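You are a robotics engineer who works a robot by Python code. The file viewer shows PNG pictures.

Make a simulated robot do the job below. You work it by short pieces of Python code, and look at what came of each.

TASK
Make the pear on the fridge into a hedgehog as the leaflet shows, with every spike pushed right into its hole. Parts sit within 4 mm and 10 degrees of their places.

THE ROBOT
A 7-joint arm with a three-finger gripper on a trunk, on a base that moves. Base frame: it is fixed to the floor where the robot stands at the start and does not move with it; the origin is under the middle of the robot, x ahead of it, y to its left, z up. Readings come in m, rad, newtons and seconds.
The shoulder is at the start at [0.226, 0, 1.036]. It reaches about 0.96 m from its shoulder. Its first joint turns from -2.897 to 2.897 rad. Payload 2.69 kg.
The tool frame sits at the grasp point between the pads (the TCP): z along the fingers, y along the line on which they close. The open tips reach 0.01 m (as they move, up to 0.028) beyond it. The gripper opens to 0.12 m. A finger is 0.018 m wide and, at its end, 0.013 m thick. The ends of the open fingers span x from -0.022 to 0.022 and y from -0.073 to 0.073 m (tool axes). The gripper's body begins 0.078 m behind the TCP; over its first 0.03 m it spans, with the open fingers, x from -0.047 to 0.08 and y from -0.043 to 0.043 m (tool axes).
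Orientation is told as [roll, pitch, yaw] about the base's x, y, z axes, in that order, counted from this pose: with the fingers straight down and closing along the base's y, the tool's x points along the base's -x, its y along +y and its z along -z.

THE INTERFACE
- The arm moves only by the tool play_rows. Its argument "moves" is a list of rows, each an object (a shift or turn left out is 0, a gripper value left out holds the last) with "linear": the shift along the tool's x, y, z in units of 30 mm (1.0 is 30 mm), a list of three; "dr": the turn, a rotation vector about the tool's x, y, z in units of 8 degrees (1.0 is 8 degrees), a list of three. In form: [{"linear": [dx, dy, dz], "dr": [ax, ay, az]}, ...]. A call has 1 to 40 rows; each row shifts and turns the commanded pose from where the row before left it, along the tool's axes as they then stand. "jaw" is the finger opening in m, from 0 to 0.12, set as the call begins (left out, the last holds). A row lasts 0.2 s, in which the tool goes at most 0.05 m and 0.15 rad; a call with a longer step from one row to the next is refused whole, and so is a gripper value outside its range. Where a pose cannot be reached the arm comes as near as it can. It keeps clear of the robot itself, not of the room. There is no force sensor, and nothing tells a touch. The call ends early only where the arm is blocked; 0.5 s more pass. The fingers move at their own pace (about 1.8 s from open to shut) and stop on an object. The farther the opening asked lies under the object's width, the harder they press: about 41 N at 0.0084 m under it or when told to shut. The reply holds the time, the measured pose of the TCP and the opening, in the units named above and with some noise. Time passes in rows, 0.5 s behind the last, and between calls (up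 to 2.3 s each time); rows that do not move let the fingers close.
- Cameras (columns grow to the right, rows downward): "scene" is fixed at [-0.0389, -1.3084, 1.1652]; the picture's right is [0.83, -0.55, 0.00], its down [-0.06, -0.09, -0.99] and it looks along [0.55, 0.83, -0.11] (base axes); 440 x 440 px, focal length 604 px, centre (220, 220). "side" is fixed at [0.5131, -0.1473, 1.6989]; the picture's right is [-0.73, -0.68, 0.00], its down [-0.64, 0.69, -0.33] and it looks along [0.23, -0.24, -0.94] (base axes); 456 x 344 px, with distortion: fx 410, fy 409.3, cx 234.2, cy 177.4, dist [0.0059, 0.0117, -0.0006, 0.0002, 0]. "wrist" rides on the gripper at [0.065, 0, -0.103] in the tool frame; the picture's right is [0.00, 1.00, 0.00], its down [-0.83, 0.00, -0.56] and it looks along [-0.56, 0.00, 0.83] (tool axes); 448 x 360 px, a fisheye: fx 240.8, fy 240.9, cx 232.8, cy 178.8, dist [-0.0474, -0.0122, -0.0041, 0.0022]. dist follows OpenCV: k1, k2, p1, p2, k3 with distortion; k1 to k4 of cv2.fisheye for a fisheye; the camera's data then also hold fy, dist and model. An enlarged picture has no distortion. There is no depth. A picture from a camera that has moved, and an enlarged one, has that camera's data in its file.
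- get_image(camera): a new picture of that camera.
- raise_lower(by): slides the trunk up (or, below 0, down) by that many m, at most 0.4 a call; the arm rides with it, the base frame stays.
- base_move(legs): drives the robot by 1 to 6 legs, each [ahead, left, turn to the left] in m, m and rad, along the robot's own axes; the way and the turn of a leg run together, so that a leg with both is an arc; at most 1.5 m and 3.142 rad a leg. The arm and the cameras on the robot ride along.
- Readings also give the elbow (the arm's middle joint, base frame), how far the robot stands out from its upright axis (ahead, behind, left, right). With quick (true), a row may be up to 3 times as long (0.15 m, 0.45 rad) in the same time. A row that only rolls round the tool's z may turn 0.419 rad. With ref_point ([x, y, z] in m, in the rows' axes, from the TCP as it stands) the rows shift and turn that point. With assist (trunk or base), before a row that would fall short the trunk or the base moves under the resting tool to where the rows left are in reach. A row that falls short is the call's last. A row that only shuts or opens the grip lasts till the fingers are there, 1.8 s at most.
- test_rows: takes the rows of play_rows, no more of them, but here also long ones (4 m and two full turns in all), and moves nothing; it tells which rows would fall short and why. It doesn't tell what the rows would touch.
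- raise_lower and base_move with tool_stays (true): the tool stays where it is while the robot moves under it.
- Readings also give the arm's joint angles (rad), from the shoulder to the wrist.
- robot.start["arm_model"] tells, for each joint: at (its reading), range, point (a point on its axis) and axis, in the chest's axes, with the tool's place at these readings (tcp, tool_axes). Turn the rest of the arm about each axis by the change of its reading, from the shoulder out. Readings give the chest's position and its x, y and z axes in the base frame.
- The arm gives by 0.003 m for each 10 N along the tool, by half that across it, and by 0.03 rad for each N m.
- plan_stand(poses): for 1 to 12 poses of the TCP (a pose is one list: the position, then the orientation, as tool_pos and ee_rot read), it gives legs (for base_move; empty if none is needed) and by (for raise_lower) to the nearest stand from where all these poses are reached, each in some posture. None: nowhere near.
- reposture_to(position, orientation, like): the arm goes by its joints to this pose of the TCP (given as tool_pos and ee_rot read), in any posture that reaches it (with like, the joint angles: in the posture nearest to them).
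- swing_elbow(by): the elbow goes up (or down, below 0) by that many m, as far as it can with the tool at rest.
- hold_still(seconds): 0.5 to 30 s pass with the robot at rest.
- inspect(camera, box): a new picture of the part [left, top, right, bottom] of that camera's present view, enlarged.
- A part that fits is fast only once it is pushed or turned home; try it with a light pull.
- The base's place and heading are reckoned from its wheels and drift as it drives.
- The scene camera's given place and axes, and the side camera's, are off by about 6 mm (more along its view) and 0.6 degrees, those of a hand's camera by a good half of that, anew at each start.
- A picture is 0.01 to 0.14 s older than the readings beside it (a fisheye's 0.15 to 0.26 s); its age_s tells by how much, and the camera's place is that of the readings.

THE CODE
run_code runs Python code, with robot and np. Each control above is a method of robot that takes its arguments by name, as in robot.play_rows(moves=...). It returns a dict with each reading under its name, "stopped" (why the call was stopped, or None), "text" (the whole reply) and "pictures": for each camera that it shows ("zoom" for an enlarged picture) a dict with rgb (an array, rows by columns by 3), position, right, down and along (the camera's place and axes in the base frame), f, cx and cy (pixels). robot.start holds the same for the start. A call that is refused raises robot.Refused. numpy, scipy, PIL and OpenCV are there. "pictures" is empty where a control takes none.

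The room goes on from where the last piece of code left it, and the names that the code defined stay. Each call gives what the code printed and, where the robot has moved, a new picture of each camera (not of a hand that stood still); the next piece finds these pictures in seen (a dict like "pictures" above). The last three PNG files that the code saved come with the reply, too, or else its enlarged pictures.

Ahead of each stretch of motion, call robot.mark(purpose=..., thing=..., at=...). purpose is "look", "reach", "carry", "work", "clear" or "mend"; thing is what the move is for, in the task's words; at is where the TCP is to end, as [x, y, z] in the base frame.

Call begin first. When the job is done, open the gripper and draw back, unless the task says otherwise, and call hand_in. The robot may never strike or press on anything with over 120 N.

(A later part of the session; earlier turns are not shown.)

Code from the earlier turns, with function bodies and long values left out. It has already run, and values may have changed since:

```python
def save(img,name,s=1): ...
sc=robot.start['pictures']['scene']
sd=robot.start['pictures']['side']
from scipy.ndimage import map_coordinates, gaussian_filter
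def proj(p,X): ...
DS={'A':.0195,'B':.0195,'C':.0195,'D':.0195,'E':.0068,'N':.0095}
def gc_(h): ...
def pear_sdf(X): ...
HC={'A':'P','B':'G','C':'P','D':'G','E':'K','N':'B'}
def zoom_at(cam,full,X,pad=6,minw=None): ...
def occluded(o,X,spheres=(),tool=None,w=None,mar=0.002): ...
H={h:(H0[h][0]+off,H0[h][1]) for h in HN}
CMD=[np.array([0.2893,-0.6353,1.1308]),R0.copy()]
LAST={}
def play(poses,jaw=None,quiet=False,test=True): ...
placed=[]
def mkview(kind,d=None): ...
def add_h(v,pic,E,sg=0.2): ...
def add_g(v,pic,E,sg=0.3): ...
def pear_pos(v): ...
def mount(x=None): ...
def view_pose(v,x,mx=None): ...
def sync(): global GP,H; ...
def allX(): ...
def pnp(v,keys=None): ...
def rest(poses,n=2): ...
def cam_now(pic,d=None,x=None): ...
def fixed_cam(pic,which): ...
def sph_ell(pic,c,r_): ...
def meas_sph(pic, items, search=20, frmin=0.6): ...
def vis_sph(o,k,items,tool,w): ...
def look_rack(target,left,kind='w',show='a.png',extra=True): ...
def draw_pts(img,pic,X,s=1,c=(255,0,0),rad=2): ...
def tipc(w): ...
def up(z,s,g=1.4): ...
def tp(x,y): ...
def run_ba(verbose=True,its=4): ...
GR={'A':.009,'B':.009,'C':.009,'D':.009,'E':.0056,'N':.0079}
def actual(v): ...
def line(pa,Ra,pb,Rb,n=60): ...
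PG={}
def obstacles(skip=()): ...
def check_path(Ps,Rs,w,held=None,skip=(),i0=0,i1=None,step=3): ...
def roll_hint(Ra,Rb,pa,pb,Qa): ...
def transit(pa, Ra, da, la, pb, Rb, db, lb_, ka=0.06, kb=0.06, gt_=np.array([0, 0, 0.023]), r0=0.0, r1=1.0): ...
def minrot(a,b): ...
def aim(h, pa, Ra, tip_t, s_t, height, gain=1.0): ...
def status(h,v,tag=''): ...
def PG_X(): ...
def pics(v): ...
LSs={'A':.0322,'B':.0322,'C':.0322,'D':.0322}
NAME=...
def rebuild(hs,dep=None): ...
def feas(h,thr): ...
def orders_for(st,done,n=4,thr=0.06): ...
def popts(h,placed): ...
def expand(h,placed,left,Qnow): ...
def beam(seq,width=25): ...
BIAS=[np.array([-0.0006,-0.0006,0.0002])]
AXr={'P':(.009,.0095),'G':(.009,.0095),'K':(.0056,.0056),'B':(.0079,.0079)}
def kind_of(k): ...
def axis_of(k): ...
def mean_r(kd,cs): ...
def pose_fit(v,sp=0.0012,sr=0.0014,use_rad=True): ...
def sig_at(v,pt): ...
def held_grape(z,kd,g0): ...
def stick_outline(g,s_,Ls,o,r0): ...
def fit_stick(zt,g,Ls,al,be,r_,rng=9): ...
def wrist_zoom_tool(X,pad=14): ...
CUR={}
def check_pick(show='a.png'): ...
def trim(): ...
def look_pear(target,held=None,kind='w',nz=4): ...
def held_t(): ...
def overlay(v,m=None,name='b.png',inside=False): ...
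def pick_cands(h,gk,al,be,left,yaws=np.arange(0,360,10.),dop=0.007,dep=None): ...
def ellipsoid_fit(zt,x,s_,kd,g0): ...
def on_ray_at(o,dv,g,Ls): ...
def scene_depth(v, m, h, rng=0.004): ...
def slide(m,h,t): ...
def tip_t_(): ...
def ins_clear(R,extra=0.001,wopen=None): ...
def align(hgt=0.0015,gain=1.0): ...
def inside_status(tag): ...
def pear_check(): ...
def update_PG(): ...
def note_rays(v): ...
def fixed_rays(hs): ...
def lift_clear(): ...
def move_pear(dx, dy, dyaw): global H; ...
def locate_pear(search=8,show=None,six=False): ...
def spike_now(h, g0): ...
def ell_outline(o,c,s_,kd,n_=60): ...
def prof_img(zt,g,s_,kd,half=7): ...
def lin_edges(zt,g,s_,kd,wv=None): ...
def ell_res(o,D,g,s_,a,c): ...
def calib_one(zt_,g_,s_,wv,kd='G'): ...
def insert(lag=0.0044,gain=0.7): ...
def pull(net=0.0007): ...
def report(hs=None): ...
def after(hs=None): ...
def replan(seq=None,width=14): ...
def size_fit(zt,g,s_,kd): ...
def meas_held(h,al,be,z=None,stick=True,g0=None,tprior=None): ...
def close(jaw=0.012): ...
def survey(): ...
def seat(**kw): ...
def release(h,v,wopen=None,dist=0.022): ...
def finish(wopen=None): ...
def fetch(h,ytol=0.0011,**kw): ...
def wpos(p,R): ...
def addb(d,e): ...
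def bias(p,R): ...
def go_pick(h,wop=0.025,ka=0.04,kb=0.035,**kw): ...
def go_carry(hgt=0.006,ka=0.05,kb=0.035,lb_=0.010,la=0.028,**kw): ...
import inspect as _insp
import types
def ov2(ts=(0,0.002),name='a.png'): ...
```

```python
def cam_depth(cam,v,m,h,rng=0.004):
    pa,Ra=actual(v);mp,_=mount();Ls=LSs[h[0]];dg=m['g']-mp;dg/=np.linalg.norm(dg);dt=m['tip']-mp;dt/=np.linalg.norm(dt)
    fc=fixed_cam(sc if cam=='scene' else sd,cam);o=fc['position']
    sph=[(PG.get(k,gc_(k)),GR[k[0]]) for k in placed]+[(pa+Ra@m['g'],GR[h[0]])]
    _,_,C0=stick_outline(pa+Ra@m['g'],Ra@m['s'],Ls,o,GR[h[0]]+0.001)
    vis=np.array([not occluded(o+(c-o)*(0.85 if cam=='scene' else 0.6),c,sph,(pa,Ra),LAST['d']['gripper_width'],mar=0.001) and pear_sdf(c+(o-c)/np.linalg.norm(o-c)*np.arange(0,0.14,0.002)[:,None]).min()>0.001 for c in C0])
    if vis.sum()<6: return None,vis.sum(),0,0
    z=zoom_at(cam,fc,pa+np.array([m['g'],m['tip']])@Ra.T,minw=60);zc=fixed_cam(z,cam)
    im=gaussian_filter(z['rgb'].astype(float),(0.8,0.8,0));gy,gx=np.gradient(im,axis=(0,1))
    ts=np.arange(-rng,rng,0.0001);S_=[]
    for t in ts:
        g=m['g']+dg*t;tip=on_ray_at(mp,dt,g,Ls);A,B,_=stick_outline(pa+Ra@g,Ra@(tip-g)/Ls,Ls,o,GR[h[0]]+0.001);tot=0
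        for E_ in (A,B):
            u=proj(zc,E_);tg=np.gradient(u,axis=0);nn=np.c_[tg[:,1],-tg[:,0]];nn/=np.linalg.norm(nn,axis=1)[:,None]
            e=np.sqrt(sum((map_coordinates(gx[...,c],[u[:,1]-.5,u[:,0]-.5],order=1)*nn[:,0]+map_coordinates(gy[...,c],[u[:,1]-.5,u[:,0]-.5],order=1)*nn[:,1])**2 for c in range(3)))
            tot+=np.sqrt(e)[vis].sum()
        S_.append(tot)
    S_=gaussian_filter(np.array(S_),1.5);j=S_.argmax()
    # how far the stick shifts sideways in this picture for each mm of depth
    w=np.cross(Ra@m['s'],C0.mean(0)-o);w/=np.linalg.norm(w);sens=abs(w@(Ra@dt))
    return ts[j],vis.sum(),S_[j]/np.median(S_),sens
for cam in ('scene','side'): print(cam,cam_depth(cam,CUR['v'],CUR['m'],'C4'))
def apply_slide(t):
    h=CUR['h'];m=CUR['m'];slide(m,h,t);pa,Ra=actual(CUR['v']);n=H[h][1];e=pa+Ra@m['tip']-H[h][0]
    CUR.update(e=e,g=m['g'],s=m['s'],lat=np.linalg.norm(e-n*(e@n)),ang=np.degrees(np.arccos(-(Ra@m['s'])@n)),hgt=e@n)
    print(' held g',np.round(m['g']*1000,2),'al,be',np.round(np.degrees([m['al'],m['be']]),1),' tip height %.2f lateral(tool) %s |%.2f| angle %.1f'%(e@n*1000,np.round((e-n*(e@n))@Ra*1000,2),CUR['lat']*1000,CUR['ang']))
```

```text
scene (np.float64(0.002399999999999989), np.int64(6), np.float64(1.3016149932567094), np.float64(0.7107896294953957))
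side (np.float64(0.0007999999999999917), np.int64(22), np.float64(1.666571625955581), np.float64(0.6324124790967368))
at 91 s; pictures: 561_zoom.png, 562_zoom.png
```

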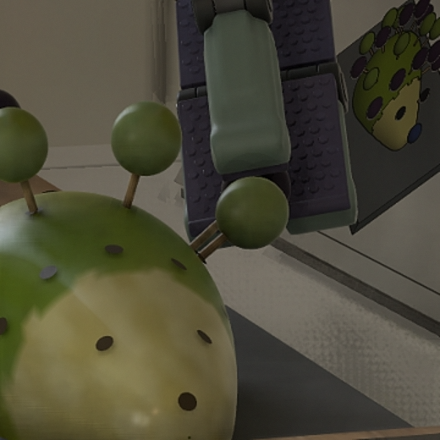

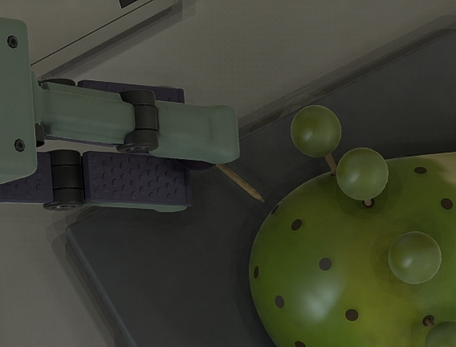

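```python
apply_slide(0.0013)
def survey():
    h=CUR['h'];CUR['inside']=False;m=meas_held(h,CUR['al'],CUR['be'],g0=CUR['g']);g_in=CUR['g'];CUR.update(g=m['g'],s=m['s'],m=m)
    v=look_pear(h,held=held_t());pose_fit(v);pa,Ra=actual(v);n=H[h][1];CUR['v']=v
    sw=1/0.0012**2;st=0;txt=''
    for cam in ('scene','side'):
        t,nv,q,se=cam_depth(cam,v,m,h);txt+=' | %s %s vis %d q %.2f sens %.2f'%(cam,None if t is None else round(t*1000,1),nv,q,se)
        if t is not None and q>1.28 and abs(t)<0.0035 and se>0.25: w=1/((0.0004+0.002/nv)/se)**2;sw+=w;st+=w*t
    print(' g moved',np.round((m['g']-g_in)*1000,2),'size-prior %.2f'%(((m['ts'] or m['t0'])-m['t0'])*1000),txt,'-> slide %.2f'%(st/sw*1000))
    apply_slide(st/sw)
    print(' marks',len(v['obs']),'of',len(v['vis']),'maxres %.1f'%np.abs(v['res']).max(),'sig %.2f'%sig_at(v,m['tip']),'act-cmd',np.round((pa-CMD[0])*1000,2))
    overlay(v,m);return CUR['e']
print(CUR['v']['x'],np.abs(CUR['v']['res']).max(),sig_at(CUR['v'],CUR['m']['tip']))
```

```text
held g [ 0.84  0.18 25.  ] al,be [ 41.3 -13.1]  tip height 5.77 lateral(tool) [-0.13  0.73  0.37] |0.82| angle 1.9
[ 0.0007  0.0009  0.001   0.0006 -0.0002 -0.    ] 1.1969599804789253 0.17065911743961779
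at 91 s; pictures: none, as the robot has not moved
```

```python
ok=seat();print(ok)
```

```text
clearance when in {'fing-grape': (6.5, 17), 'fing-env': (7.5, 17), 'body': (27.3, 0)} free lag -0.36
t 93.2 rows 12 stop None err(mm) [ 2.8 -1.8  1.7] rot(mrad) [-0.3 -6.4  6.8] w 17.1 q [-0.67  1.68  1.7   1.04  0.51  1.7  -2.71] chest [ 0.0637 -0.3464  1.0371]
 pressed: grape height 17.36 (ray 17.42) lateral 0.19 | hand 17.11 cmd 13.86 lag 3.25 | slip [-0.2  0.1 -0.1] marks 9 maxres 1.7 sig 0.19
 pear shift [-0.01  0.01  0.13] +- [0.04 0.04 0.64] n 26 side 17 maxres 1.1
t 94.1 rows 4 stop None err(mm) [-0.5 -1.2  0.7] rot(mrad) [ 2.3 -2.  -6.4] w 17.1 q [-0.66  1.68  1.7   1.02  0.51  1.72 -2.71] chest [ 0.0634 -0.3465  1.0371]
 pulled: grape height 18.06 (ray 18.12) lateral 0.18 | hand 17.79 cmd 18.37 lag -0.58 | slip [-0.3  0.1 -0.1] marks 9 maxres 2.1 sig 0.18
 spike moved by 0.70
False
at 94 s; pictures: scene, wrist, side, c.png
```

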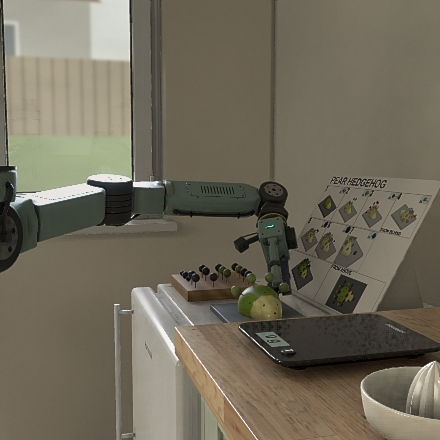

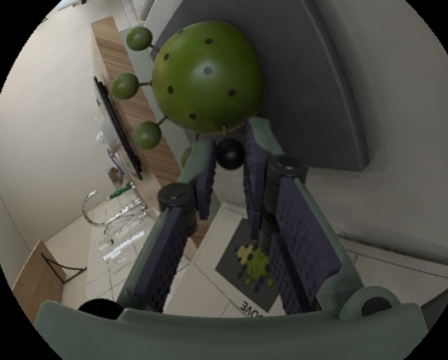

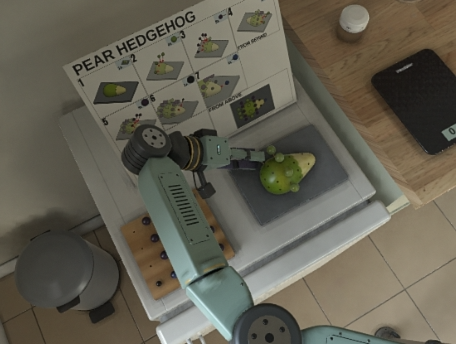

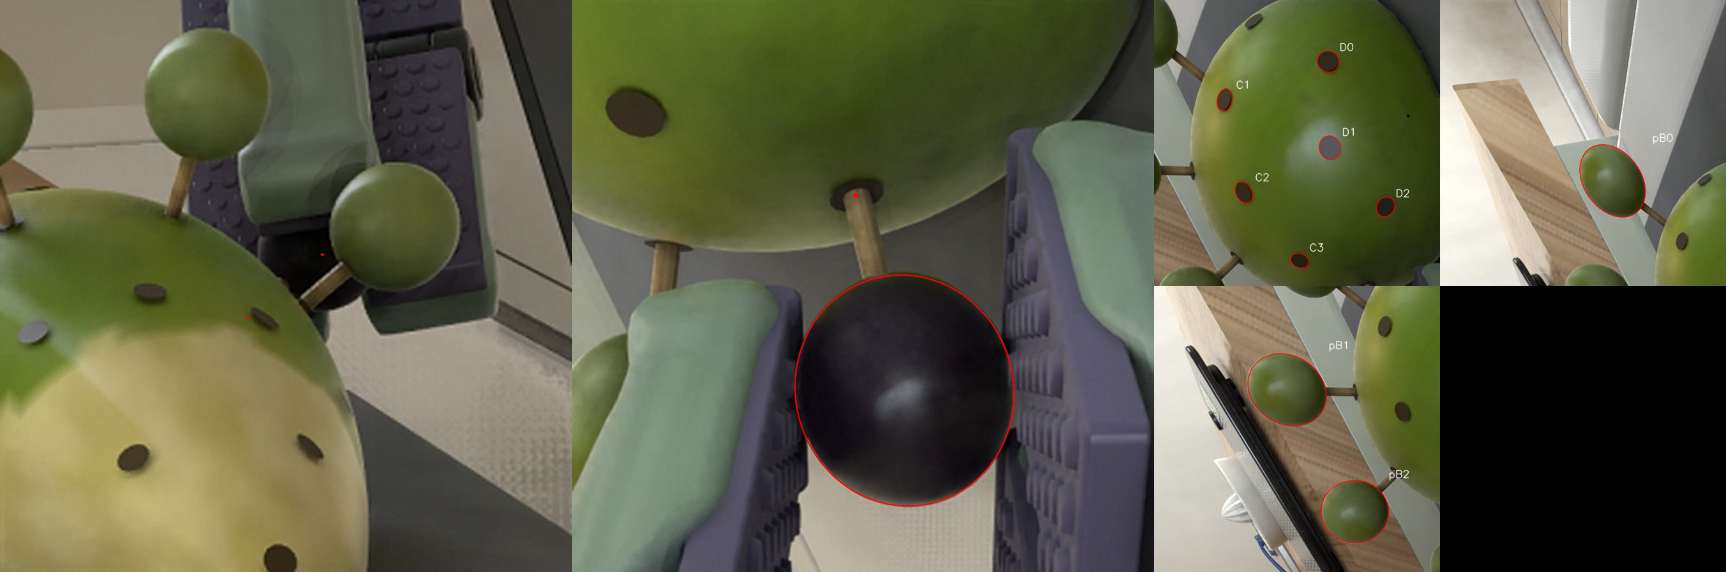

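```python
print(CUR['neutral'],CUR['lag0'],BIAS[0]@H['C4'][1]);inside_status('again');print(DS,AXr,LSs)
```

```text
-0.000563318088817781 -0.0003571213814726076 -0.0007695147961629543
 again: grape height 18.06 (ray 18.12) lateral 0.17 | hand 17.80 cmd 18.37 lag -0.58 | slip [-0.3  0.1 -0.1] marks 9 maxres 2.1 sig 0.18
{'A': 0.018, 'B': 0.018, 'C': 0.018, 'D': 0.018, 'E': 0.0066, 'N': 0.0093} {'P': (0.00902, 0.0096), 'G': (0.00902, 0.0096), 'K': (0.0056, 0.0056), 'B': (0.0079, 0.0079)} {'A': 0.0322, 'B': 0.0322, 'C': 0.0322, 'D': 0.0322}
at 94 s; pictures: c.png
```

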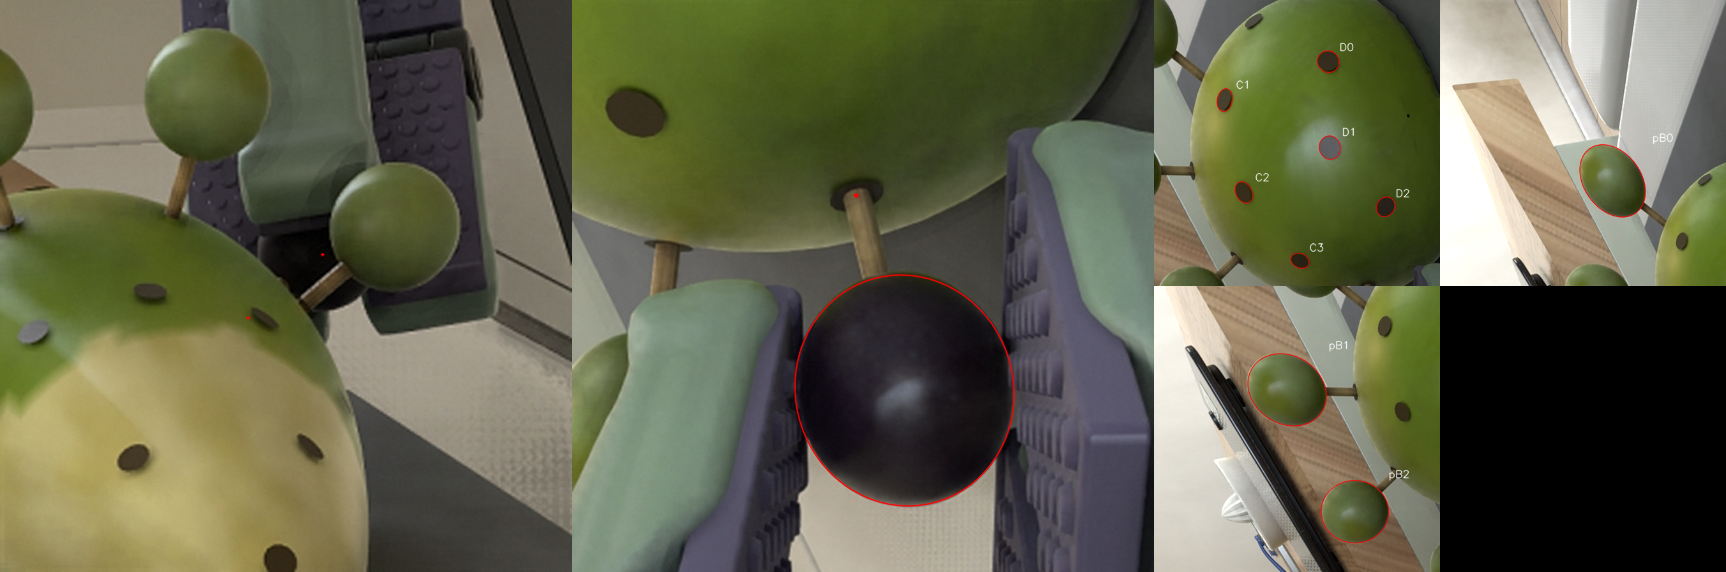

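```python
def pull_more(d_=0.0006):
    h=CUR['h'];n=H[h][1];g0=CUR['ghr']
    play(rest([(CMD[0]+n*d_,CMD[1])]));v=inside_status('pulled');print(' spike moved by %.2f'%((CUR['ghr']-g0)*1000));return CUR['ghr']-g0
robot.mark(purpose="work",thing=NAME['C'],at=[float(a) for a in CMD[0]])
pull_more()
```

```text
t 94.8 rows 3 stop None err(mm) [-0.6 -1.4  0.6] rot(mrad) [ 2.3 -2.  -6.4] w 17.1 q [-0.65  1.68  1.7   1.02  0.51  1.72 -2.71] chest [ 0.0634 -0.3464  1.0372]
 pulled: grape height 18.65 (ray 18.81) lateral 0.43 | hand 18.38 cmd 18.97 lag -0.59 | slip [-0.3  0.1 -0.1] marks 9 maxres 1.1 sig 0.18
 spike moved by 0.69
at 95 s; pictures: scene, wrist, side, c.png
```

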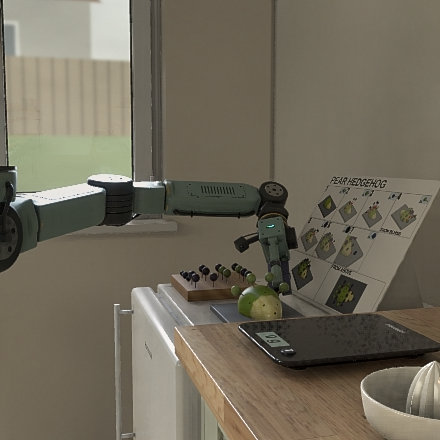

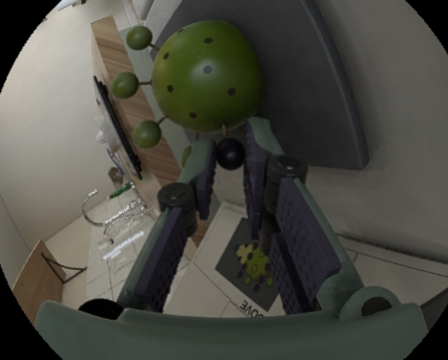

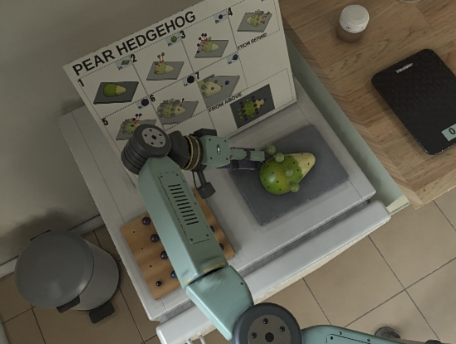

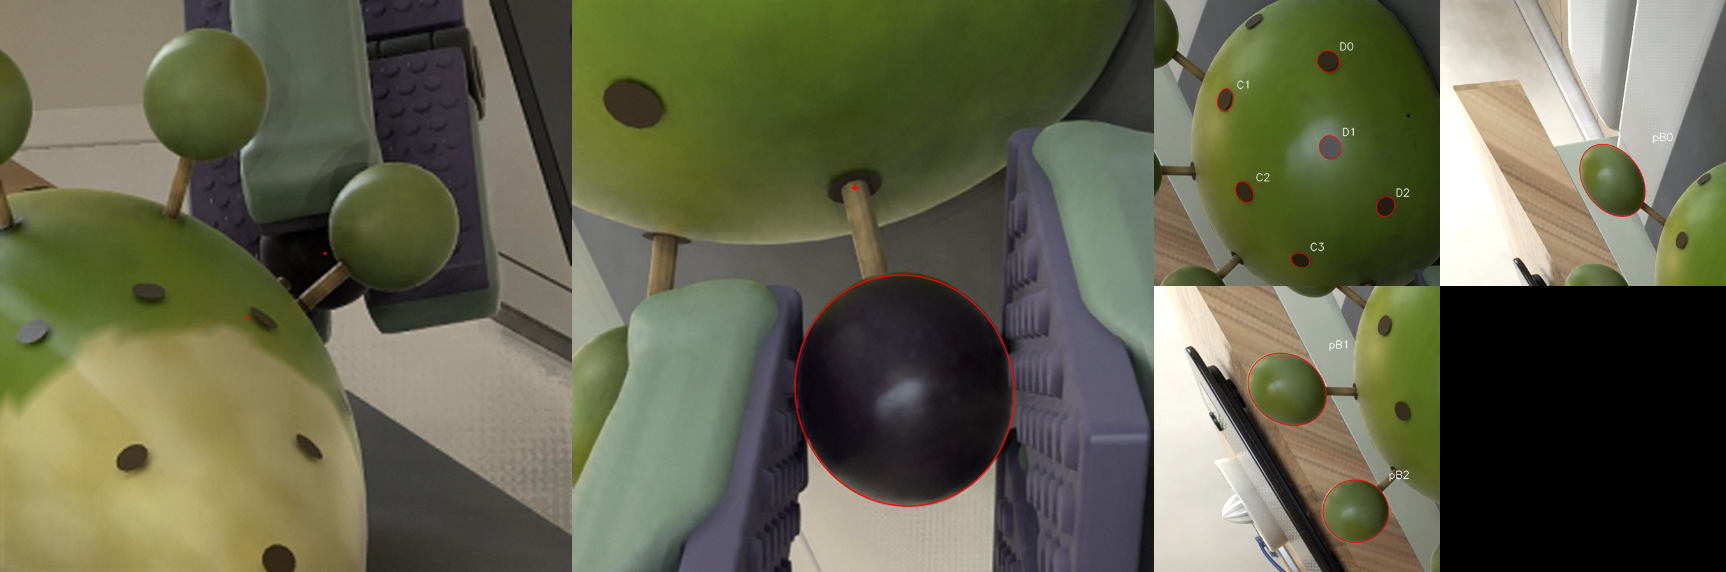

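```python
print(H['C4'][1])
robot.mark(purpose="work",thing=NAME['C'],at=[float(a) for a in CMD[0]-H['C4'][1]*0.001])
pull_more(-0.0008)
```

```text
[0.9077 0.1552 0.3898]
t 95.5 rows 3 stop None err(mm) [ 0.1 -1.2  1. ] rot(mrad) [ 3.1 -4.1 -1. ] w 17.1 q [-0.66  1.68  1.7   1.02  0.51  1.72 -2.71] chest [ 0.0636 -0.3463  1.0371]
 pulled: grape height 18.91 (ray 18.98) lateral 0.21 | hand 18.63 cmd 18.17 lag 0.46 | slip [-0.3  0.1 -0.1] marks 9 maxres 1.5 sig 0.18
 spike moved by 0.17
at 96 s; pictures: scene, wrist, side, c.png
```

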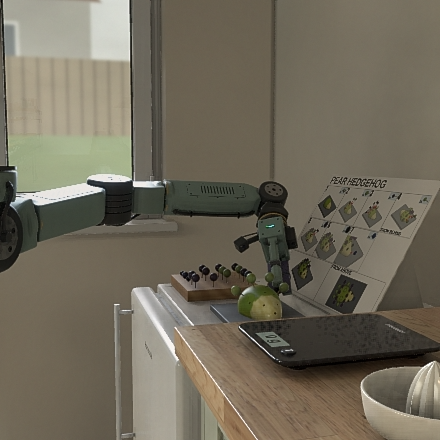

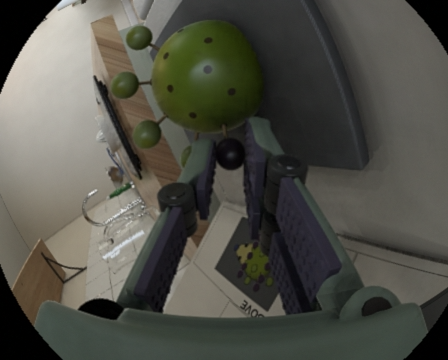

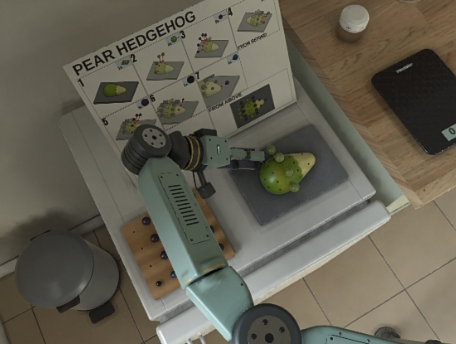

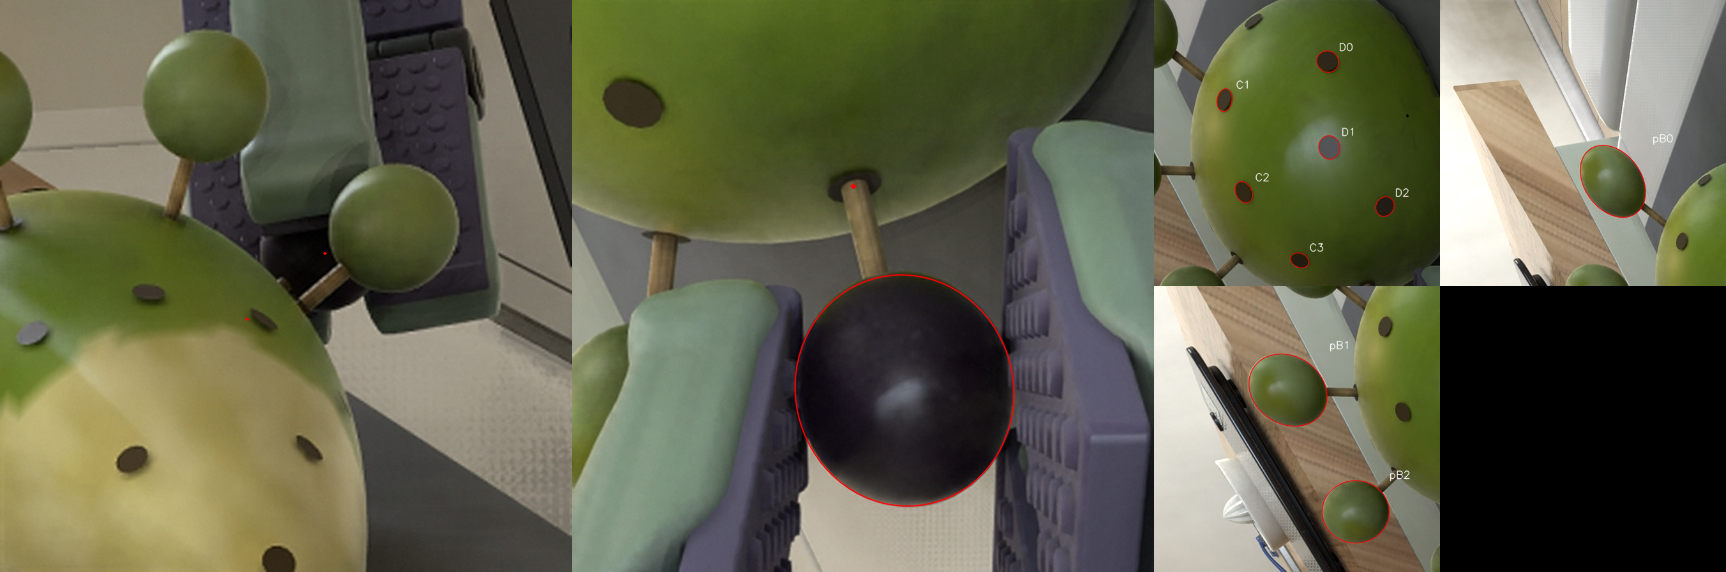

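```python
CUR['al'],CUR['be']=np.arctan2(CUR['s'][0],CUR['s'][2]),np.arcsin(CUR['s'][1])
lift_clear()
def free_lag():
    pa,Ra=actual(CUR['v']);return (pa+Ra@CUR['g']-CMD[0]-CMD[1]@CUR['g'])@H[CUR['h']][1]*1000
print('free outward lag',free_lag());print(locate_pear(search=10))
```

```text
t 96.8 rows 6 stop None err(mm) [ 0.2 -2.8  1.8] rot(mrad) [ 0.9 -2.1 -1.6] w 17.1 q [-0.6   1.68  1.7   0.91  0.51  1.77 -2.69] chest [ 0.0634 -0.3465  1.0372]
 g moved [-0.29  0.08 -0.13] size-prior 0.06  | scene 3.9 vis 7 q 1.52 sens 0.72 | side -0.6 vis 22 q 1.93 sens 0.64 -> slide -0.43
 held g [ 0.74  0.26 24.49] al,be [ 42.  -13.6]  tip height 2.96 lateral(tool) [ 0.21 -1.41 -0.64] |1.56| angle 0.9
 marks 11 of 11 maxres 1.4 sig 0.17 act-cmd [ 0.05 -1.08  2.22]
free outward lag 0.7323476291075489
 pear shift [-0.01  0.01  0.11] +- [0.04 0.03 0.64] n 26 side 17 maxres 1.0
(array([-0.    ,  0.    ,  0.0001]), array([0.    , 0.    , 0.0006]))
at 97 s; pictures: scene, wrist, side, b.png
```

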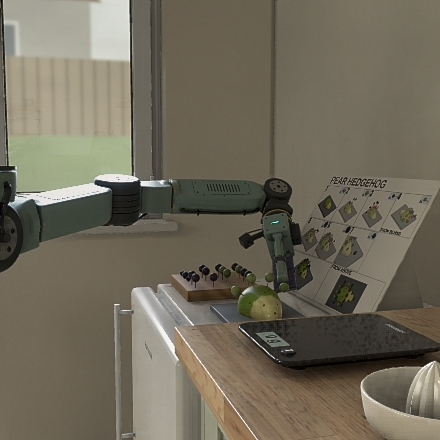

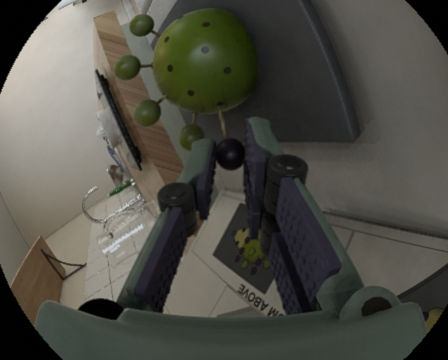

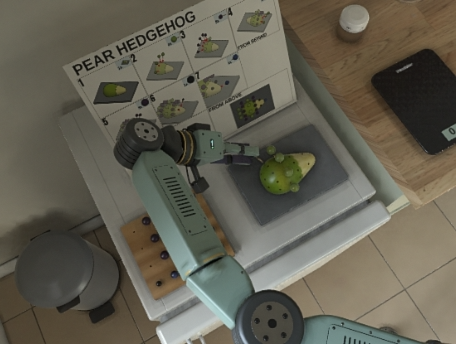

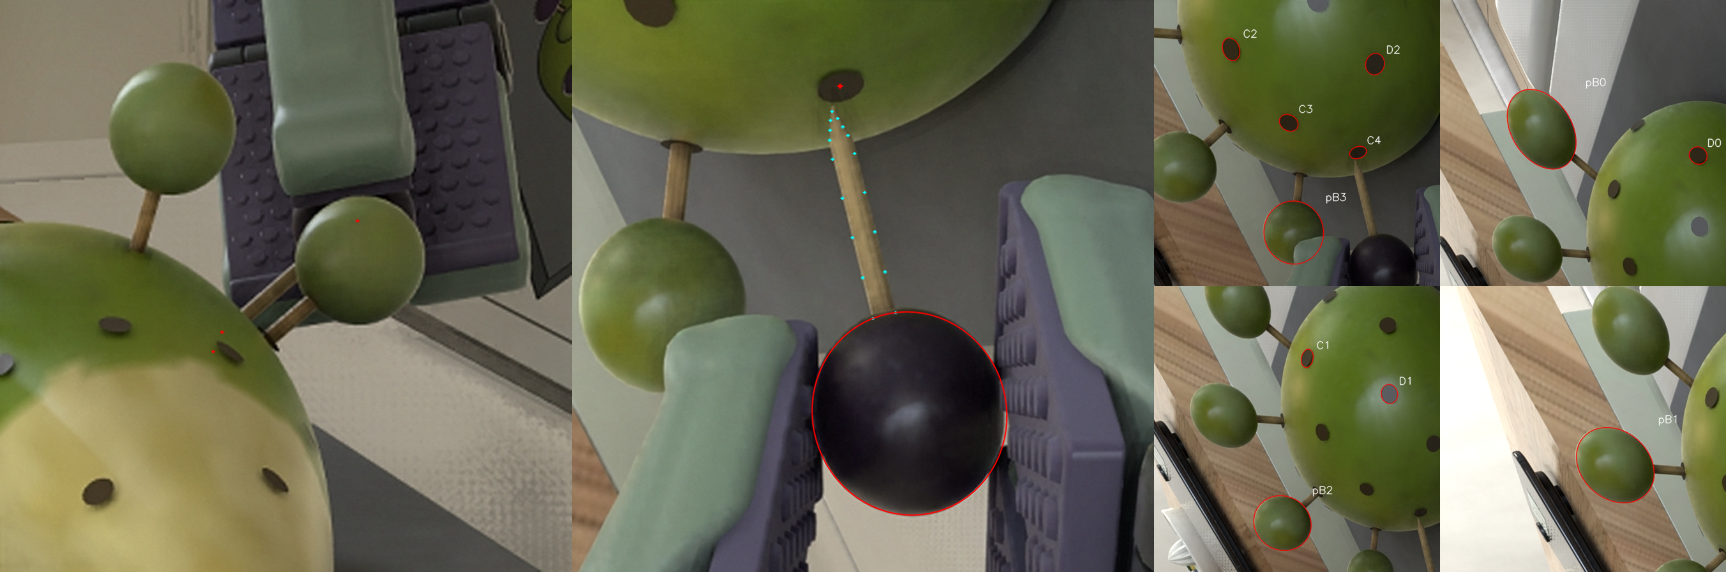

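```python
CUR['al'],CUR['be']=np.arctan2(CUR['s'][0],CUR['s'][2]),np.arcsin(CUR['s'][1])
align(hgt=0.001,gain=0.7);print('free lag',free_lag())
```

```text
clearance when in {'fing-grape': (6.0, 17), 'fing-env': (6.8, 17), 'body': (28.3, 0)}
t 97.7 rows 4 stop None err(mm) [ 0.1 -1.9 -0. ] rot(mrad) [ 4.3  1.5 -4.1] w 17.1 q [-0.61  1.68  1.7   0.93  0.51  1.75 -2.69] chest [ 0.0634 -0.3464  1.0372]
 g moved [-0.05 -0.03  0.15] size-prior 0.61  | scene 0.1 vis 6 q 1.80 sens 0.72 | side -1.9 vis 22 q 1.68 sens 0.64 -> slide -0.93
 held g [ 1.12  0.24 23.81] al,be [ 41.1 -13.5]  tip height 1.90 lateral(tool) [-0.09  0.79  0.34] |0.86| angle 0.3
 marks 11 of 11 maxres 1.5 sig 0.16 act-cmd [ 1.2  -1.4   1.51]
free lag 1.3873871791925143
at 98 s; pictures: scene, wrist, side, b.png
```

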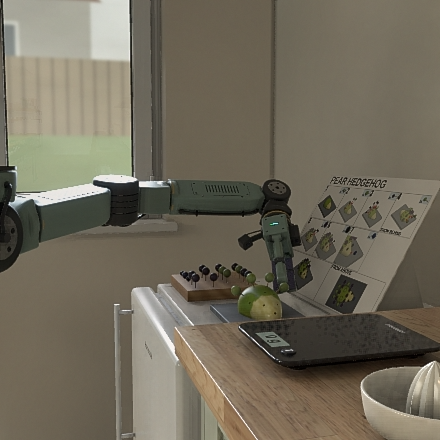

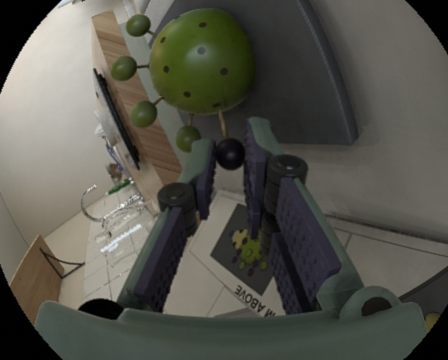

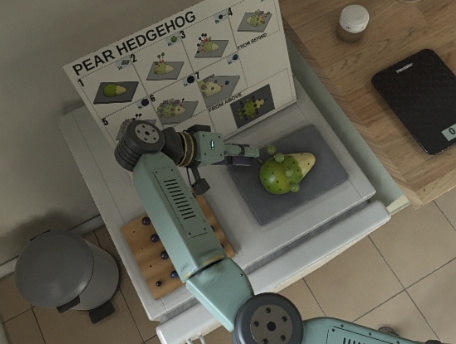

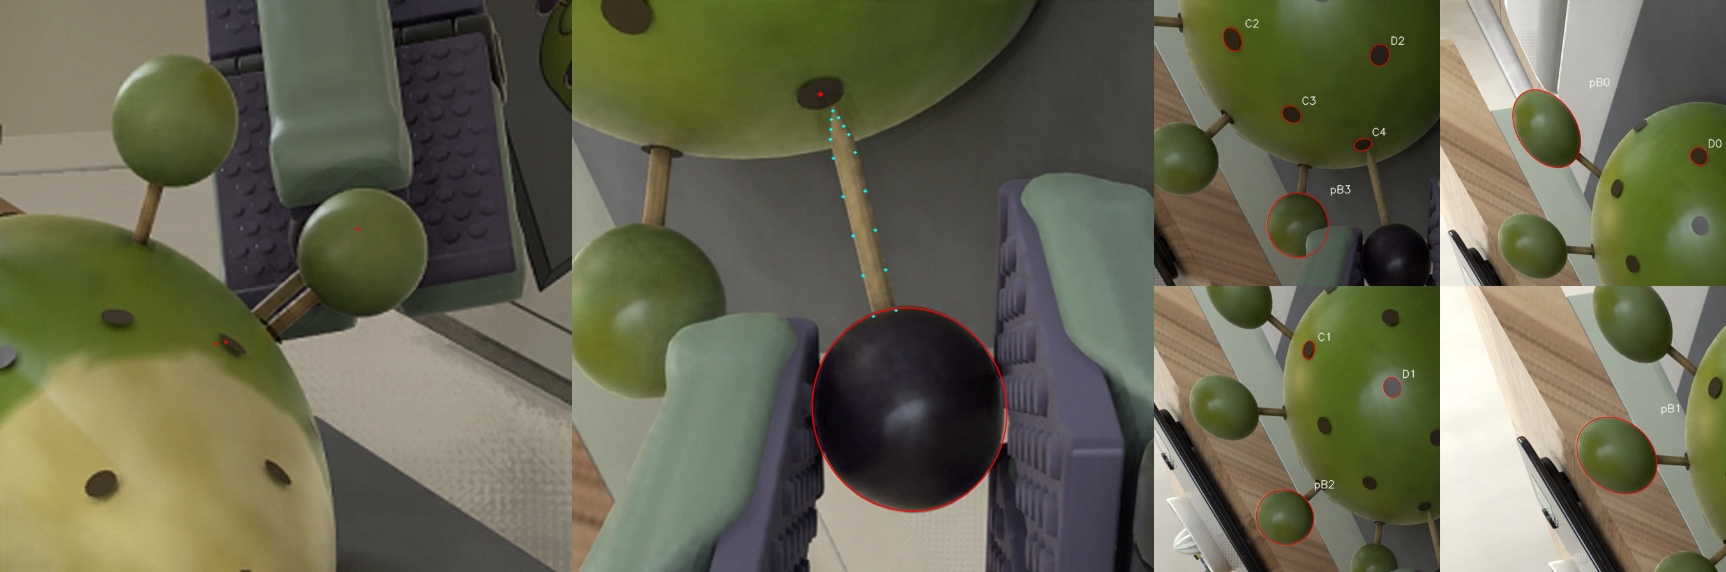

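```python
apply_slide(0.0007)
def seat(neutral=None,net=0.0002,**kw):
    h=CUR['h'];insert(**kw);r_=locate_pear(search=10)
    if r_ is not None and (np.abs(r_[0])>np.maximum(4*r_[1],[0.0003,0.0003,0.004])).any(): print('PEAR MOVED');return False
    if CUR['ghr']>DS[h[0]]+0.0007: print('NOT HOME');return False
    if neutral is not None: CUR['neutral']=neutral
    print(' neutral %.2f'%(CUR['neutral']*1000))
    return pull(net)<0.0005
ok=seat(neutral=0.0007,net=0.0006,lag=0.004);print(ok)
```

```text
held g [ 0.79  0.24 24.43] al,be [ 41.6 -13.6]  tip height 1.65 lateral(tool) [-0.38  0.82  0.6 ] |1.09| angle 0.2
 clearance when in {'fing-grape': (5.9, 17), 'fing-env': (6.8, 17), 'body': (28.1, 0)} free lag 1.38
t 99.6 rows 9 stop None err(mm) [2.  0.2 1.7] rot(mrad) [ 1.4 -2.2  5.9] w 17.0 q [-0.68  1.68  1.69  1.06  0.51  1.69 -2.72] chest [ 0.0638 -0.3464  1.0371]
 pressed: grape height 17.70 (ray 17.30) lateral 1.28 | hand 16.89 cmd 13.39 lag 3.50 | slip [-0.8  0.2 -0.3] marks 10 maxres 1.8 sig 0.19
 pear shift [-0.02  0.01  0.19] +- [0.04 0.04 0.66] n 26 side 17 maxres 1.3
 neutral 0.70
t 100.5 rows 4 stop None err(mm) [-0.9 -0.6  0.3] rot(mrad) [ 5.5 -1.9 -0.5] w 17.0 q [-0.68  1.68  1.7   1.05  0.51  1.7  -2.72] chest [ 0.0635 -0.3464  1.0371]
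 pulled: grape height 17.71 (ray 17.35) lateral 1.10 | hand 16.81 cmd 16.79 lag 0.02 | slip [-0.9  0.2 -0.4] marks 10 maxres 2.2 sig 0.18
 spike moved by 0.05
True
at 101 s; pictures: scene, wrist, side, c.png
```

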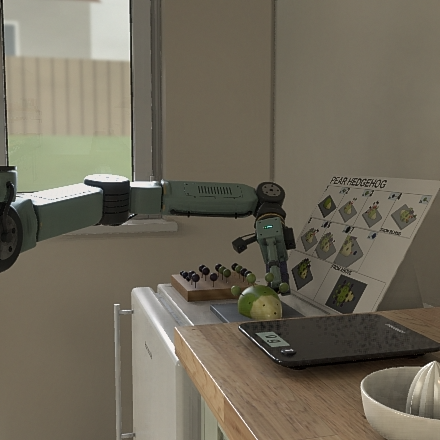

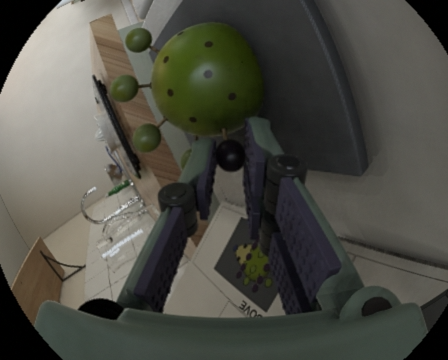

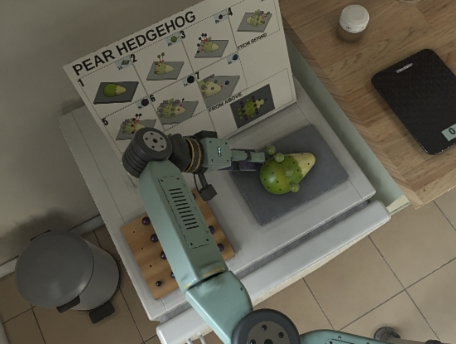

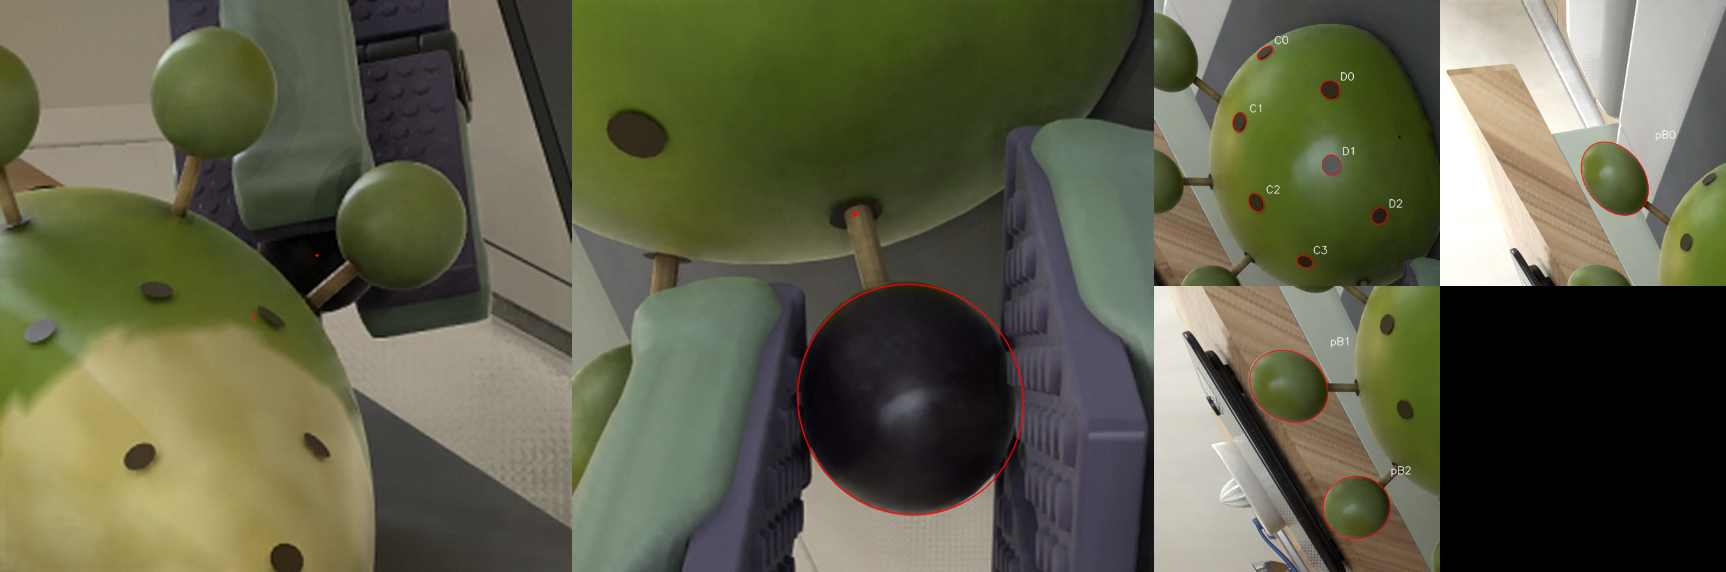

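```python
finish(); e=fetch('C0')
```

```text
release open 25.0 f 0.00 {'fing-grape': (6.7, 0), 'fing-env': (7.8, 0), 'body': (38.1, 0)} own 3.1
t 102.3 rows 5 stop None err(mm) [-1.2 -1.4 -1.3] rot(mrad) [ 5.5 -1.9 -0.5] w 24.6 q [-0.65  1.69  1.69  0.97  0.5   1.76 -2.7 ] chest [ 0.0635 -0.3465  1.0371]
C0 g13 reach {'fing-grape': (4.7, 255), 'fing-env': (8.4, 257), 'body': (39.9, 0)} bias [-1.  -2.4  0.3]
t 105.1 rows 14 stop None err(mm) [ 0.2 -1.  -0.3] rot(mrad) [-0.1 -2.7  1.5] w 24.6 q [-1.09  1.74  1.57  1.15  0.98  1.67 -1.53] chest [ 0.0635 -0.3465  1.0371]
 grape in tool [-0.29 -0.31 20.33] +-0.17 n 6 maxres 11.6 act-cmd [-0.47 -3.56 -1.9 ]
 pear shift [-0.03  0.01  0.25] +- [0.04 0.04 0.66] n 27 side 18 maxres 0.9
  C4 height 17.63 sag 0.18 side 0.46 rays 2
t 105.8 rows 3 stop None err(mm) [-0.3 -1.8  0.1] rot(mrad) [-0.1 -2.7  1.5] w 24.6 q [-1.09  1.75  1.56  1.15  0.98  1.68 -1.53] chest [ 0.0635 -0.3464  1.0371]
 grape in tool [ 0.42  0.29 22.98] +-0.16 n 6 maxres 14.8 act-cmd [-0.42 -3.92 -1.81]
t 106.6 rows 1 stop None err(mm) [-0.5 -1.8 -0. ] rot(mrad) [ 0.2 -0.9  0.7] w 17.3 q [-1.09  1.75  1.56  1.15  0.98  1.68 -1.53] chest [ 0.0634 -0.3464  1.0371]
 closed: g by plane [ 0.19  0.31 23.09] size-plane 4.25
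C0 carry {'fing-grape': (6.1, 257), 'fing-env': (19.6, 9), 'body': (25.6, 257), 'spike-grape': (12.9, 72), 'spike-env(mid)': (25.1, 210)} expect [25.7 -0.6] bias [-0.2 -1.6 -0.1]
t 109.9 rows 16 stop None err(mm) [ 1.  -0.   2.1] rot(mrad) [-1.2 -1.   2.6] w 17.3 q [-1.51  1.08  1.37  2.07  1.02  1.12 -0.85] chest [ 0.0634 -0.3464  1.0371]
 g moved [-0.22  0.13  0.73] size-prior 3.07  | scene 2.9 vis 6 q 1.79 sens 0.19 | side 1.6 vis 12 q 1.59 sens 0.71 -> slide 1.11
 held g [-0.55  0.43 24.8 ] al,be [28.7 -1.8]  tip height 4.94 lateral(tool) [ 1.64  1.47 -0.77] |2.34| angle 3.3
 marks 10 of 10 maxres 2.0 sig 0.25 act-cmd [ 1.24 -1.1   1.75]
at 110 s; pictures: scene, wrist, side, a.png, b.png
```

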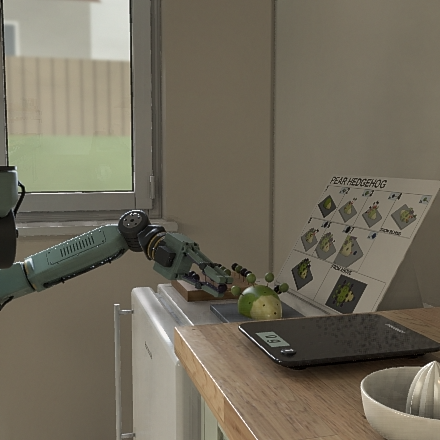

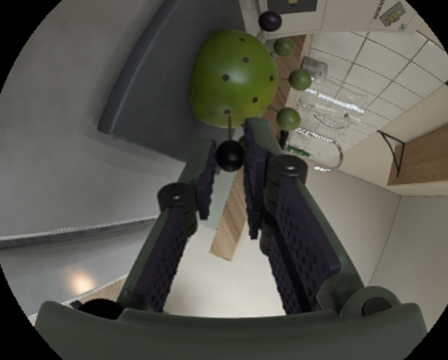

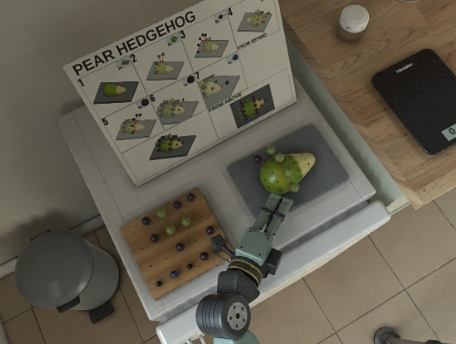

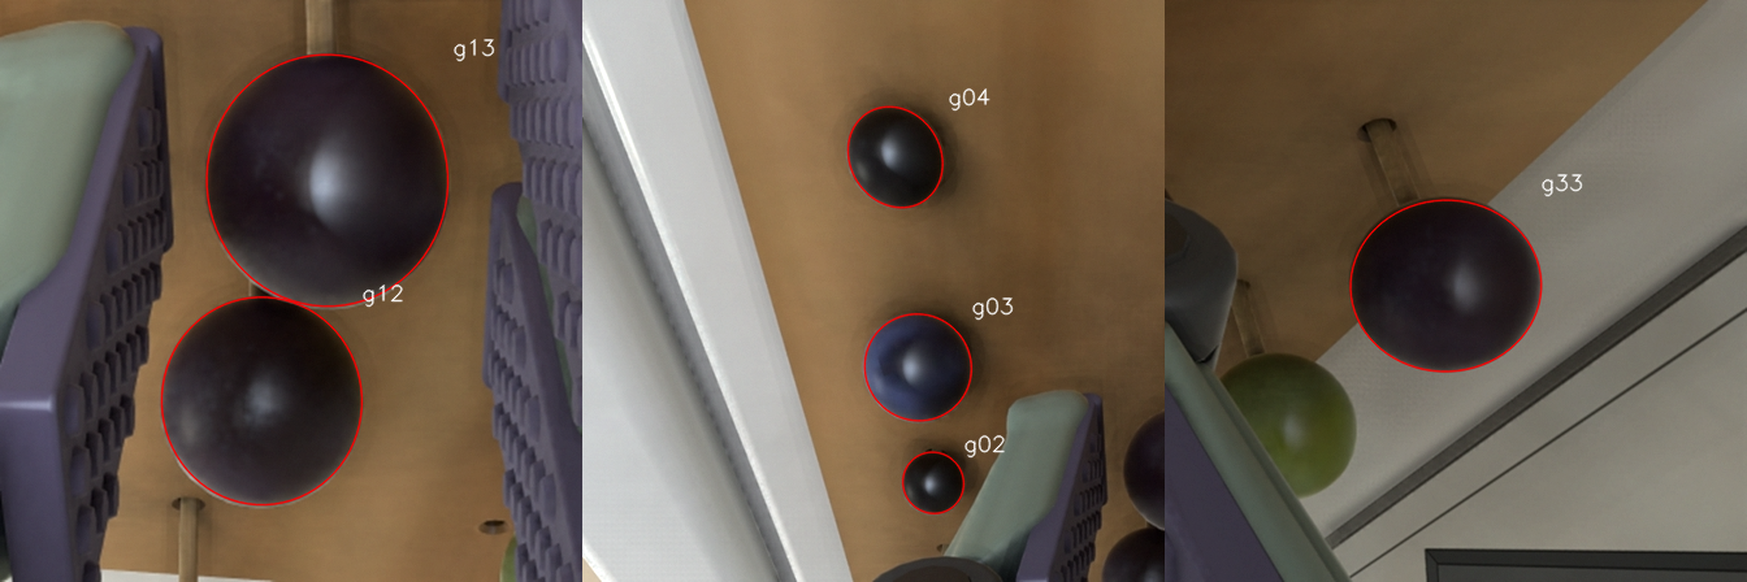

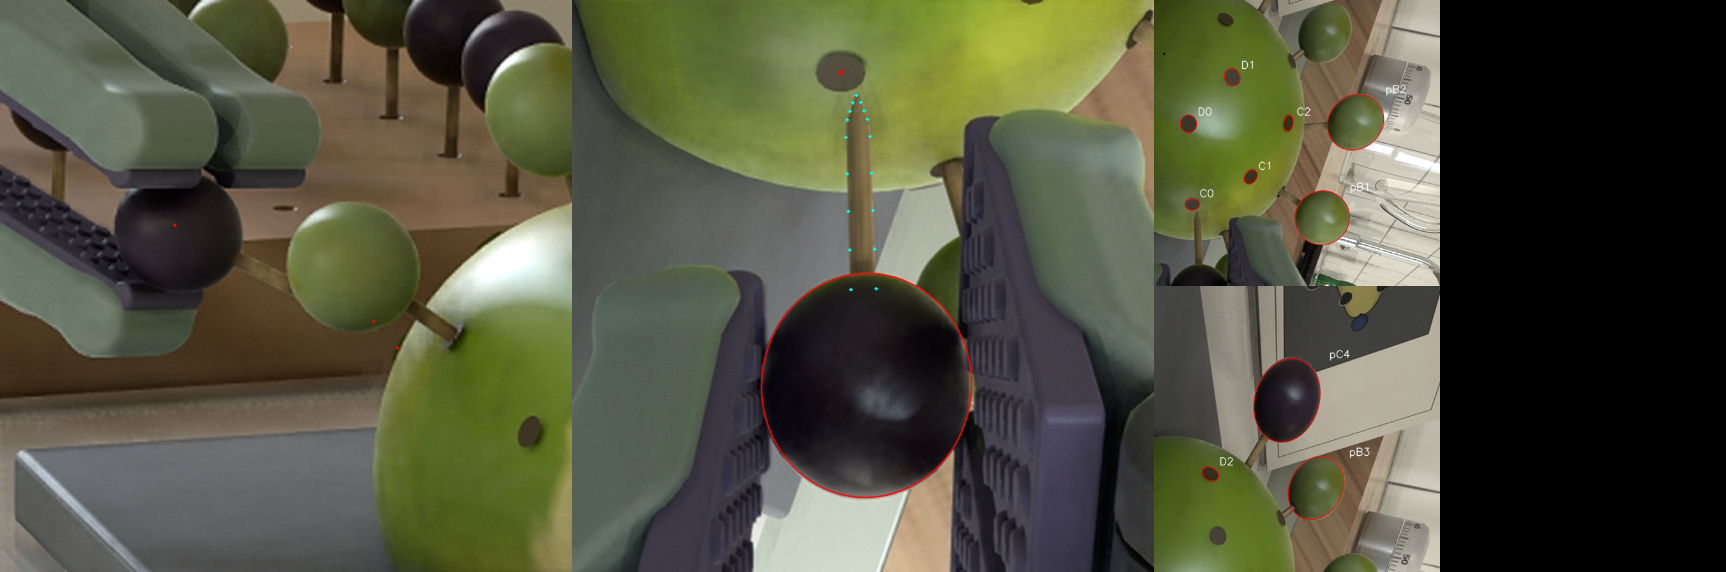

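```python
vp=CUR['vp'];print([o[0] if not isinstance(o,dict) else o for o in vp['obs']],np.round(vp['res'],1),vp['x'],vp['rad'])
ov2((0,0.001))
```

```text
['g13', 'g12', 'g03', 'g02', 'g04', 'g33'] [[ 0.7 -6.1]
 [ 7.4  0.2]
 [-2.7  0.7]
 [ 1.3  5.6]
 [-1.1 -1.5]
 [-7.  14.8]] [-0.0001 -0.0021 -0.0019 -0.0047 -0.0008 -0.002 ] [('g13', np.float64(0.06609217222160652)), ('g12', np.float64(0.0551056563190033)), ('g03', np.float64(0.0517454203150497)), ('g02', np.float64(0.031175979052130865)), ('g04', np.float64(0.04325208534905948)), ('g33', np.float64(0.054767655606309786))]
at 110 s; pictures: a.png
```

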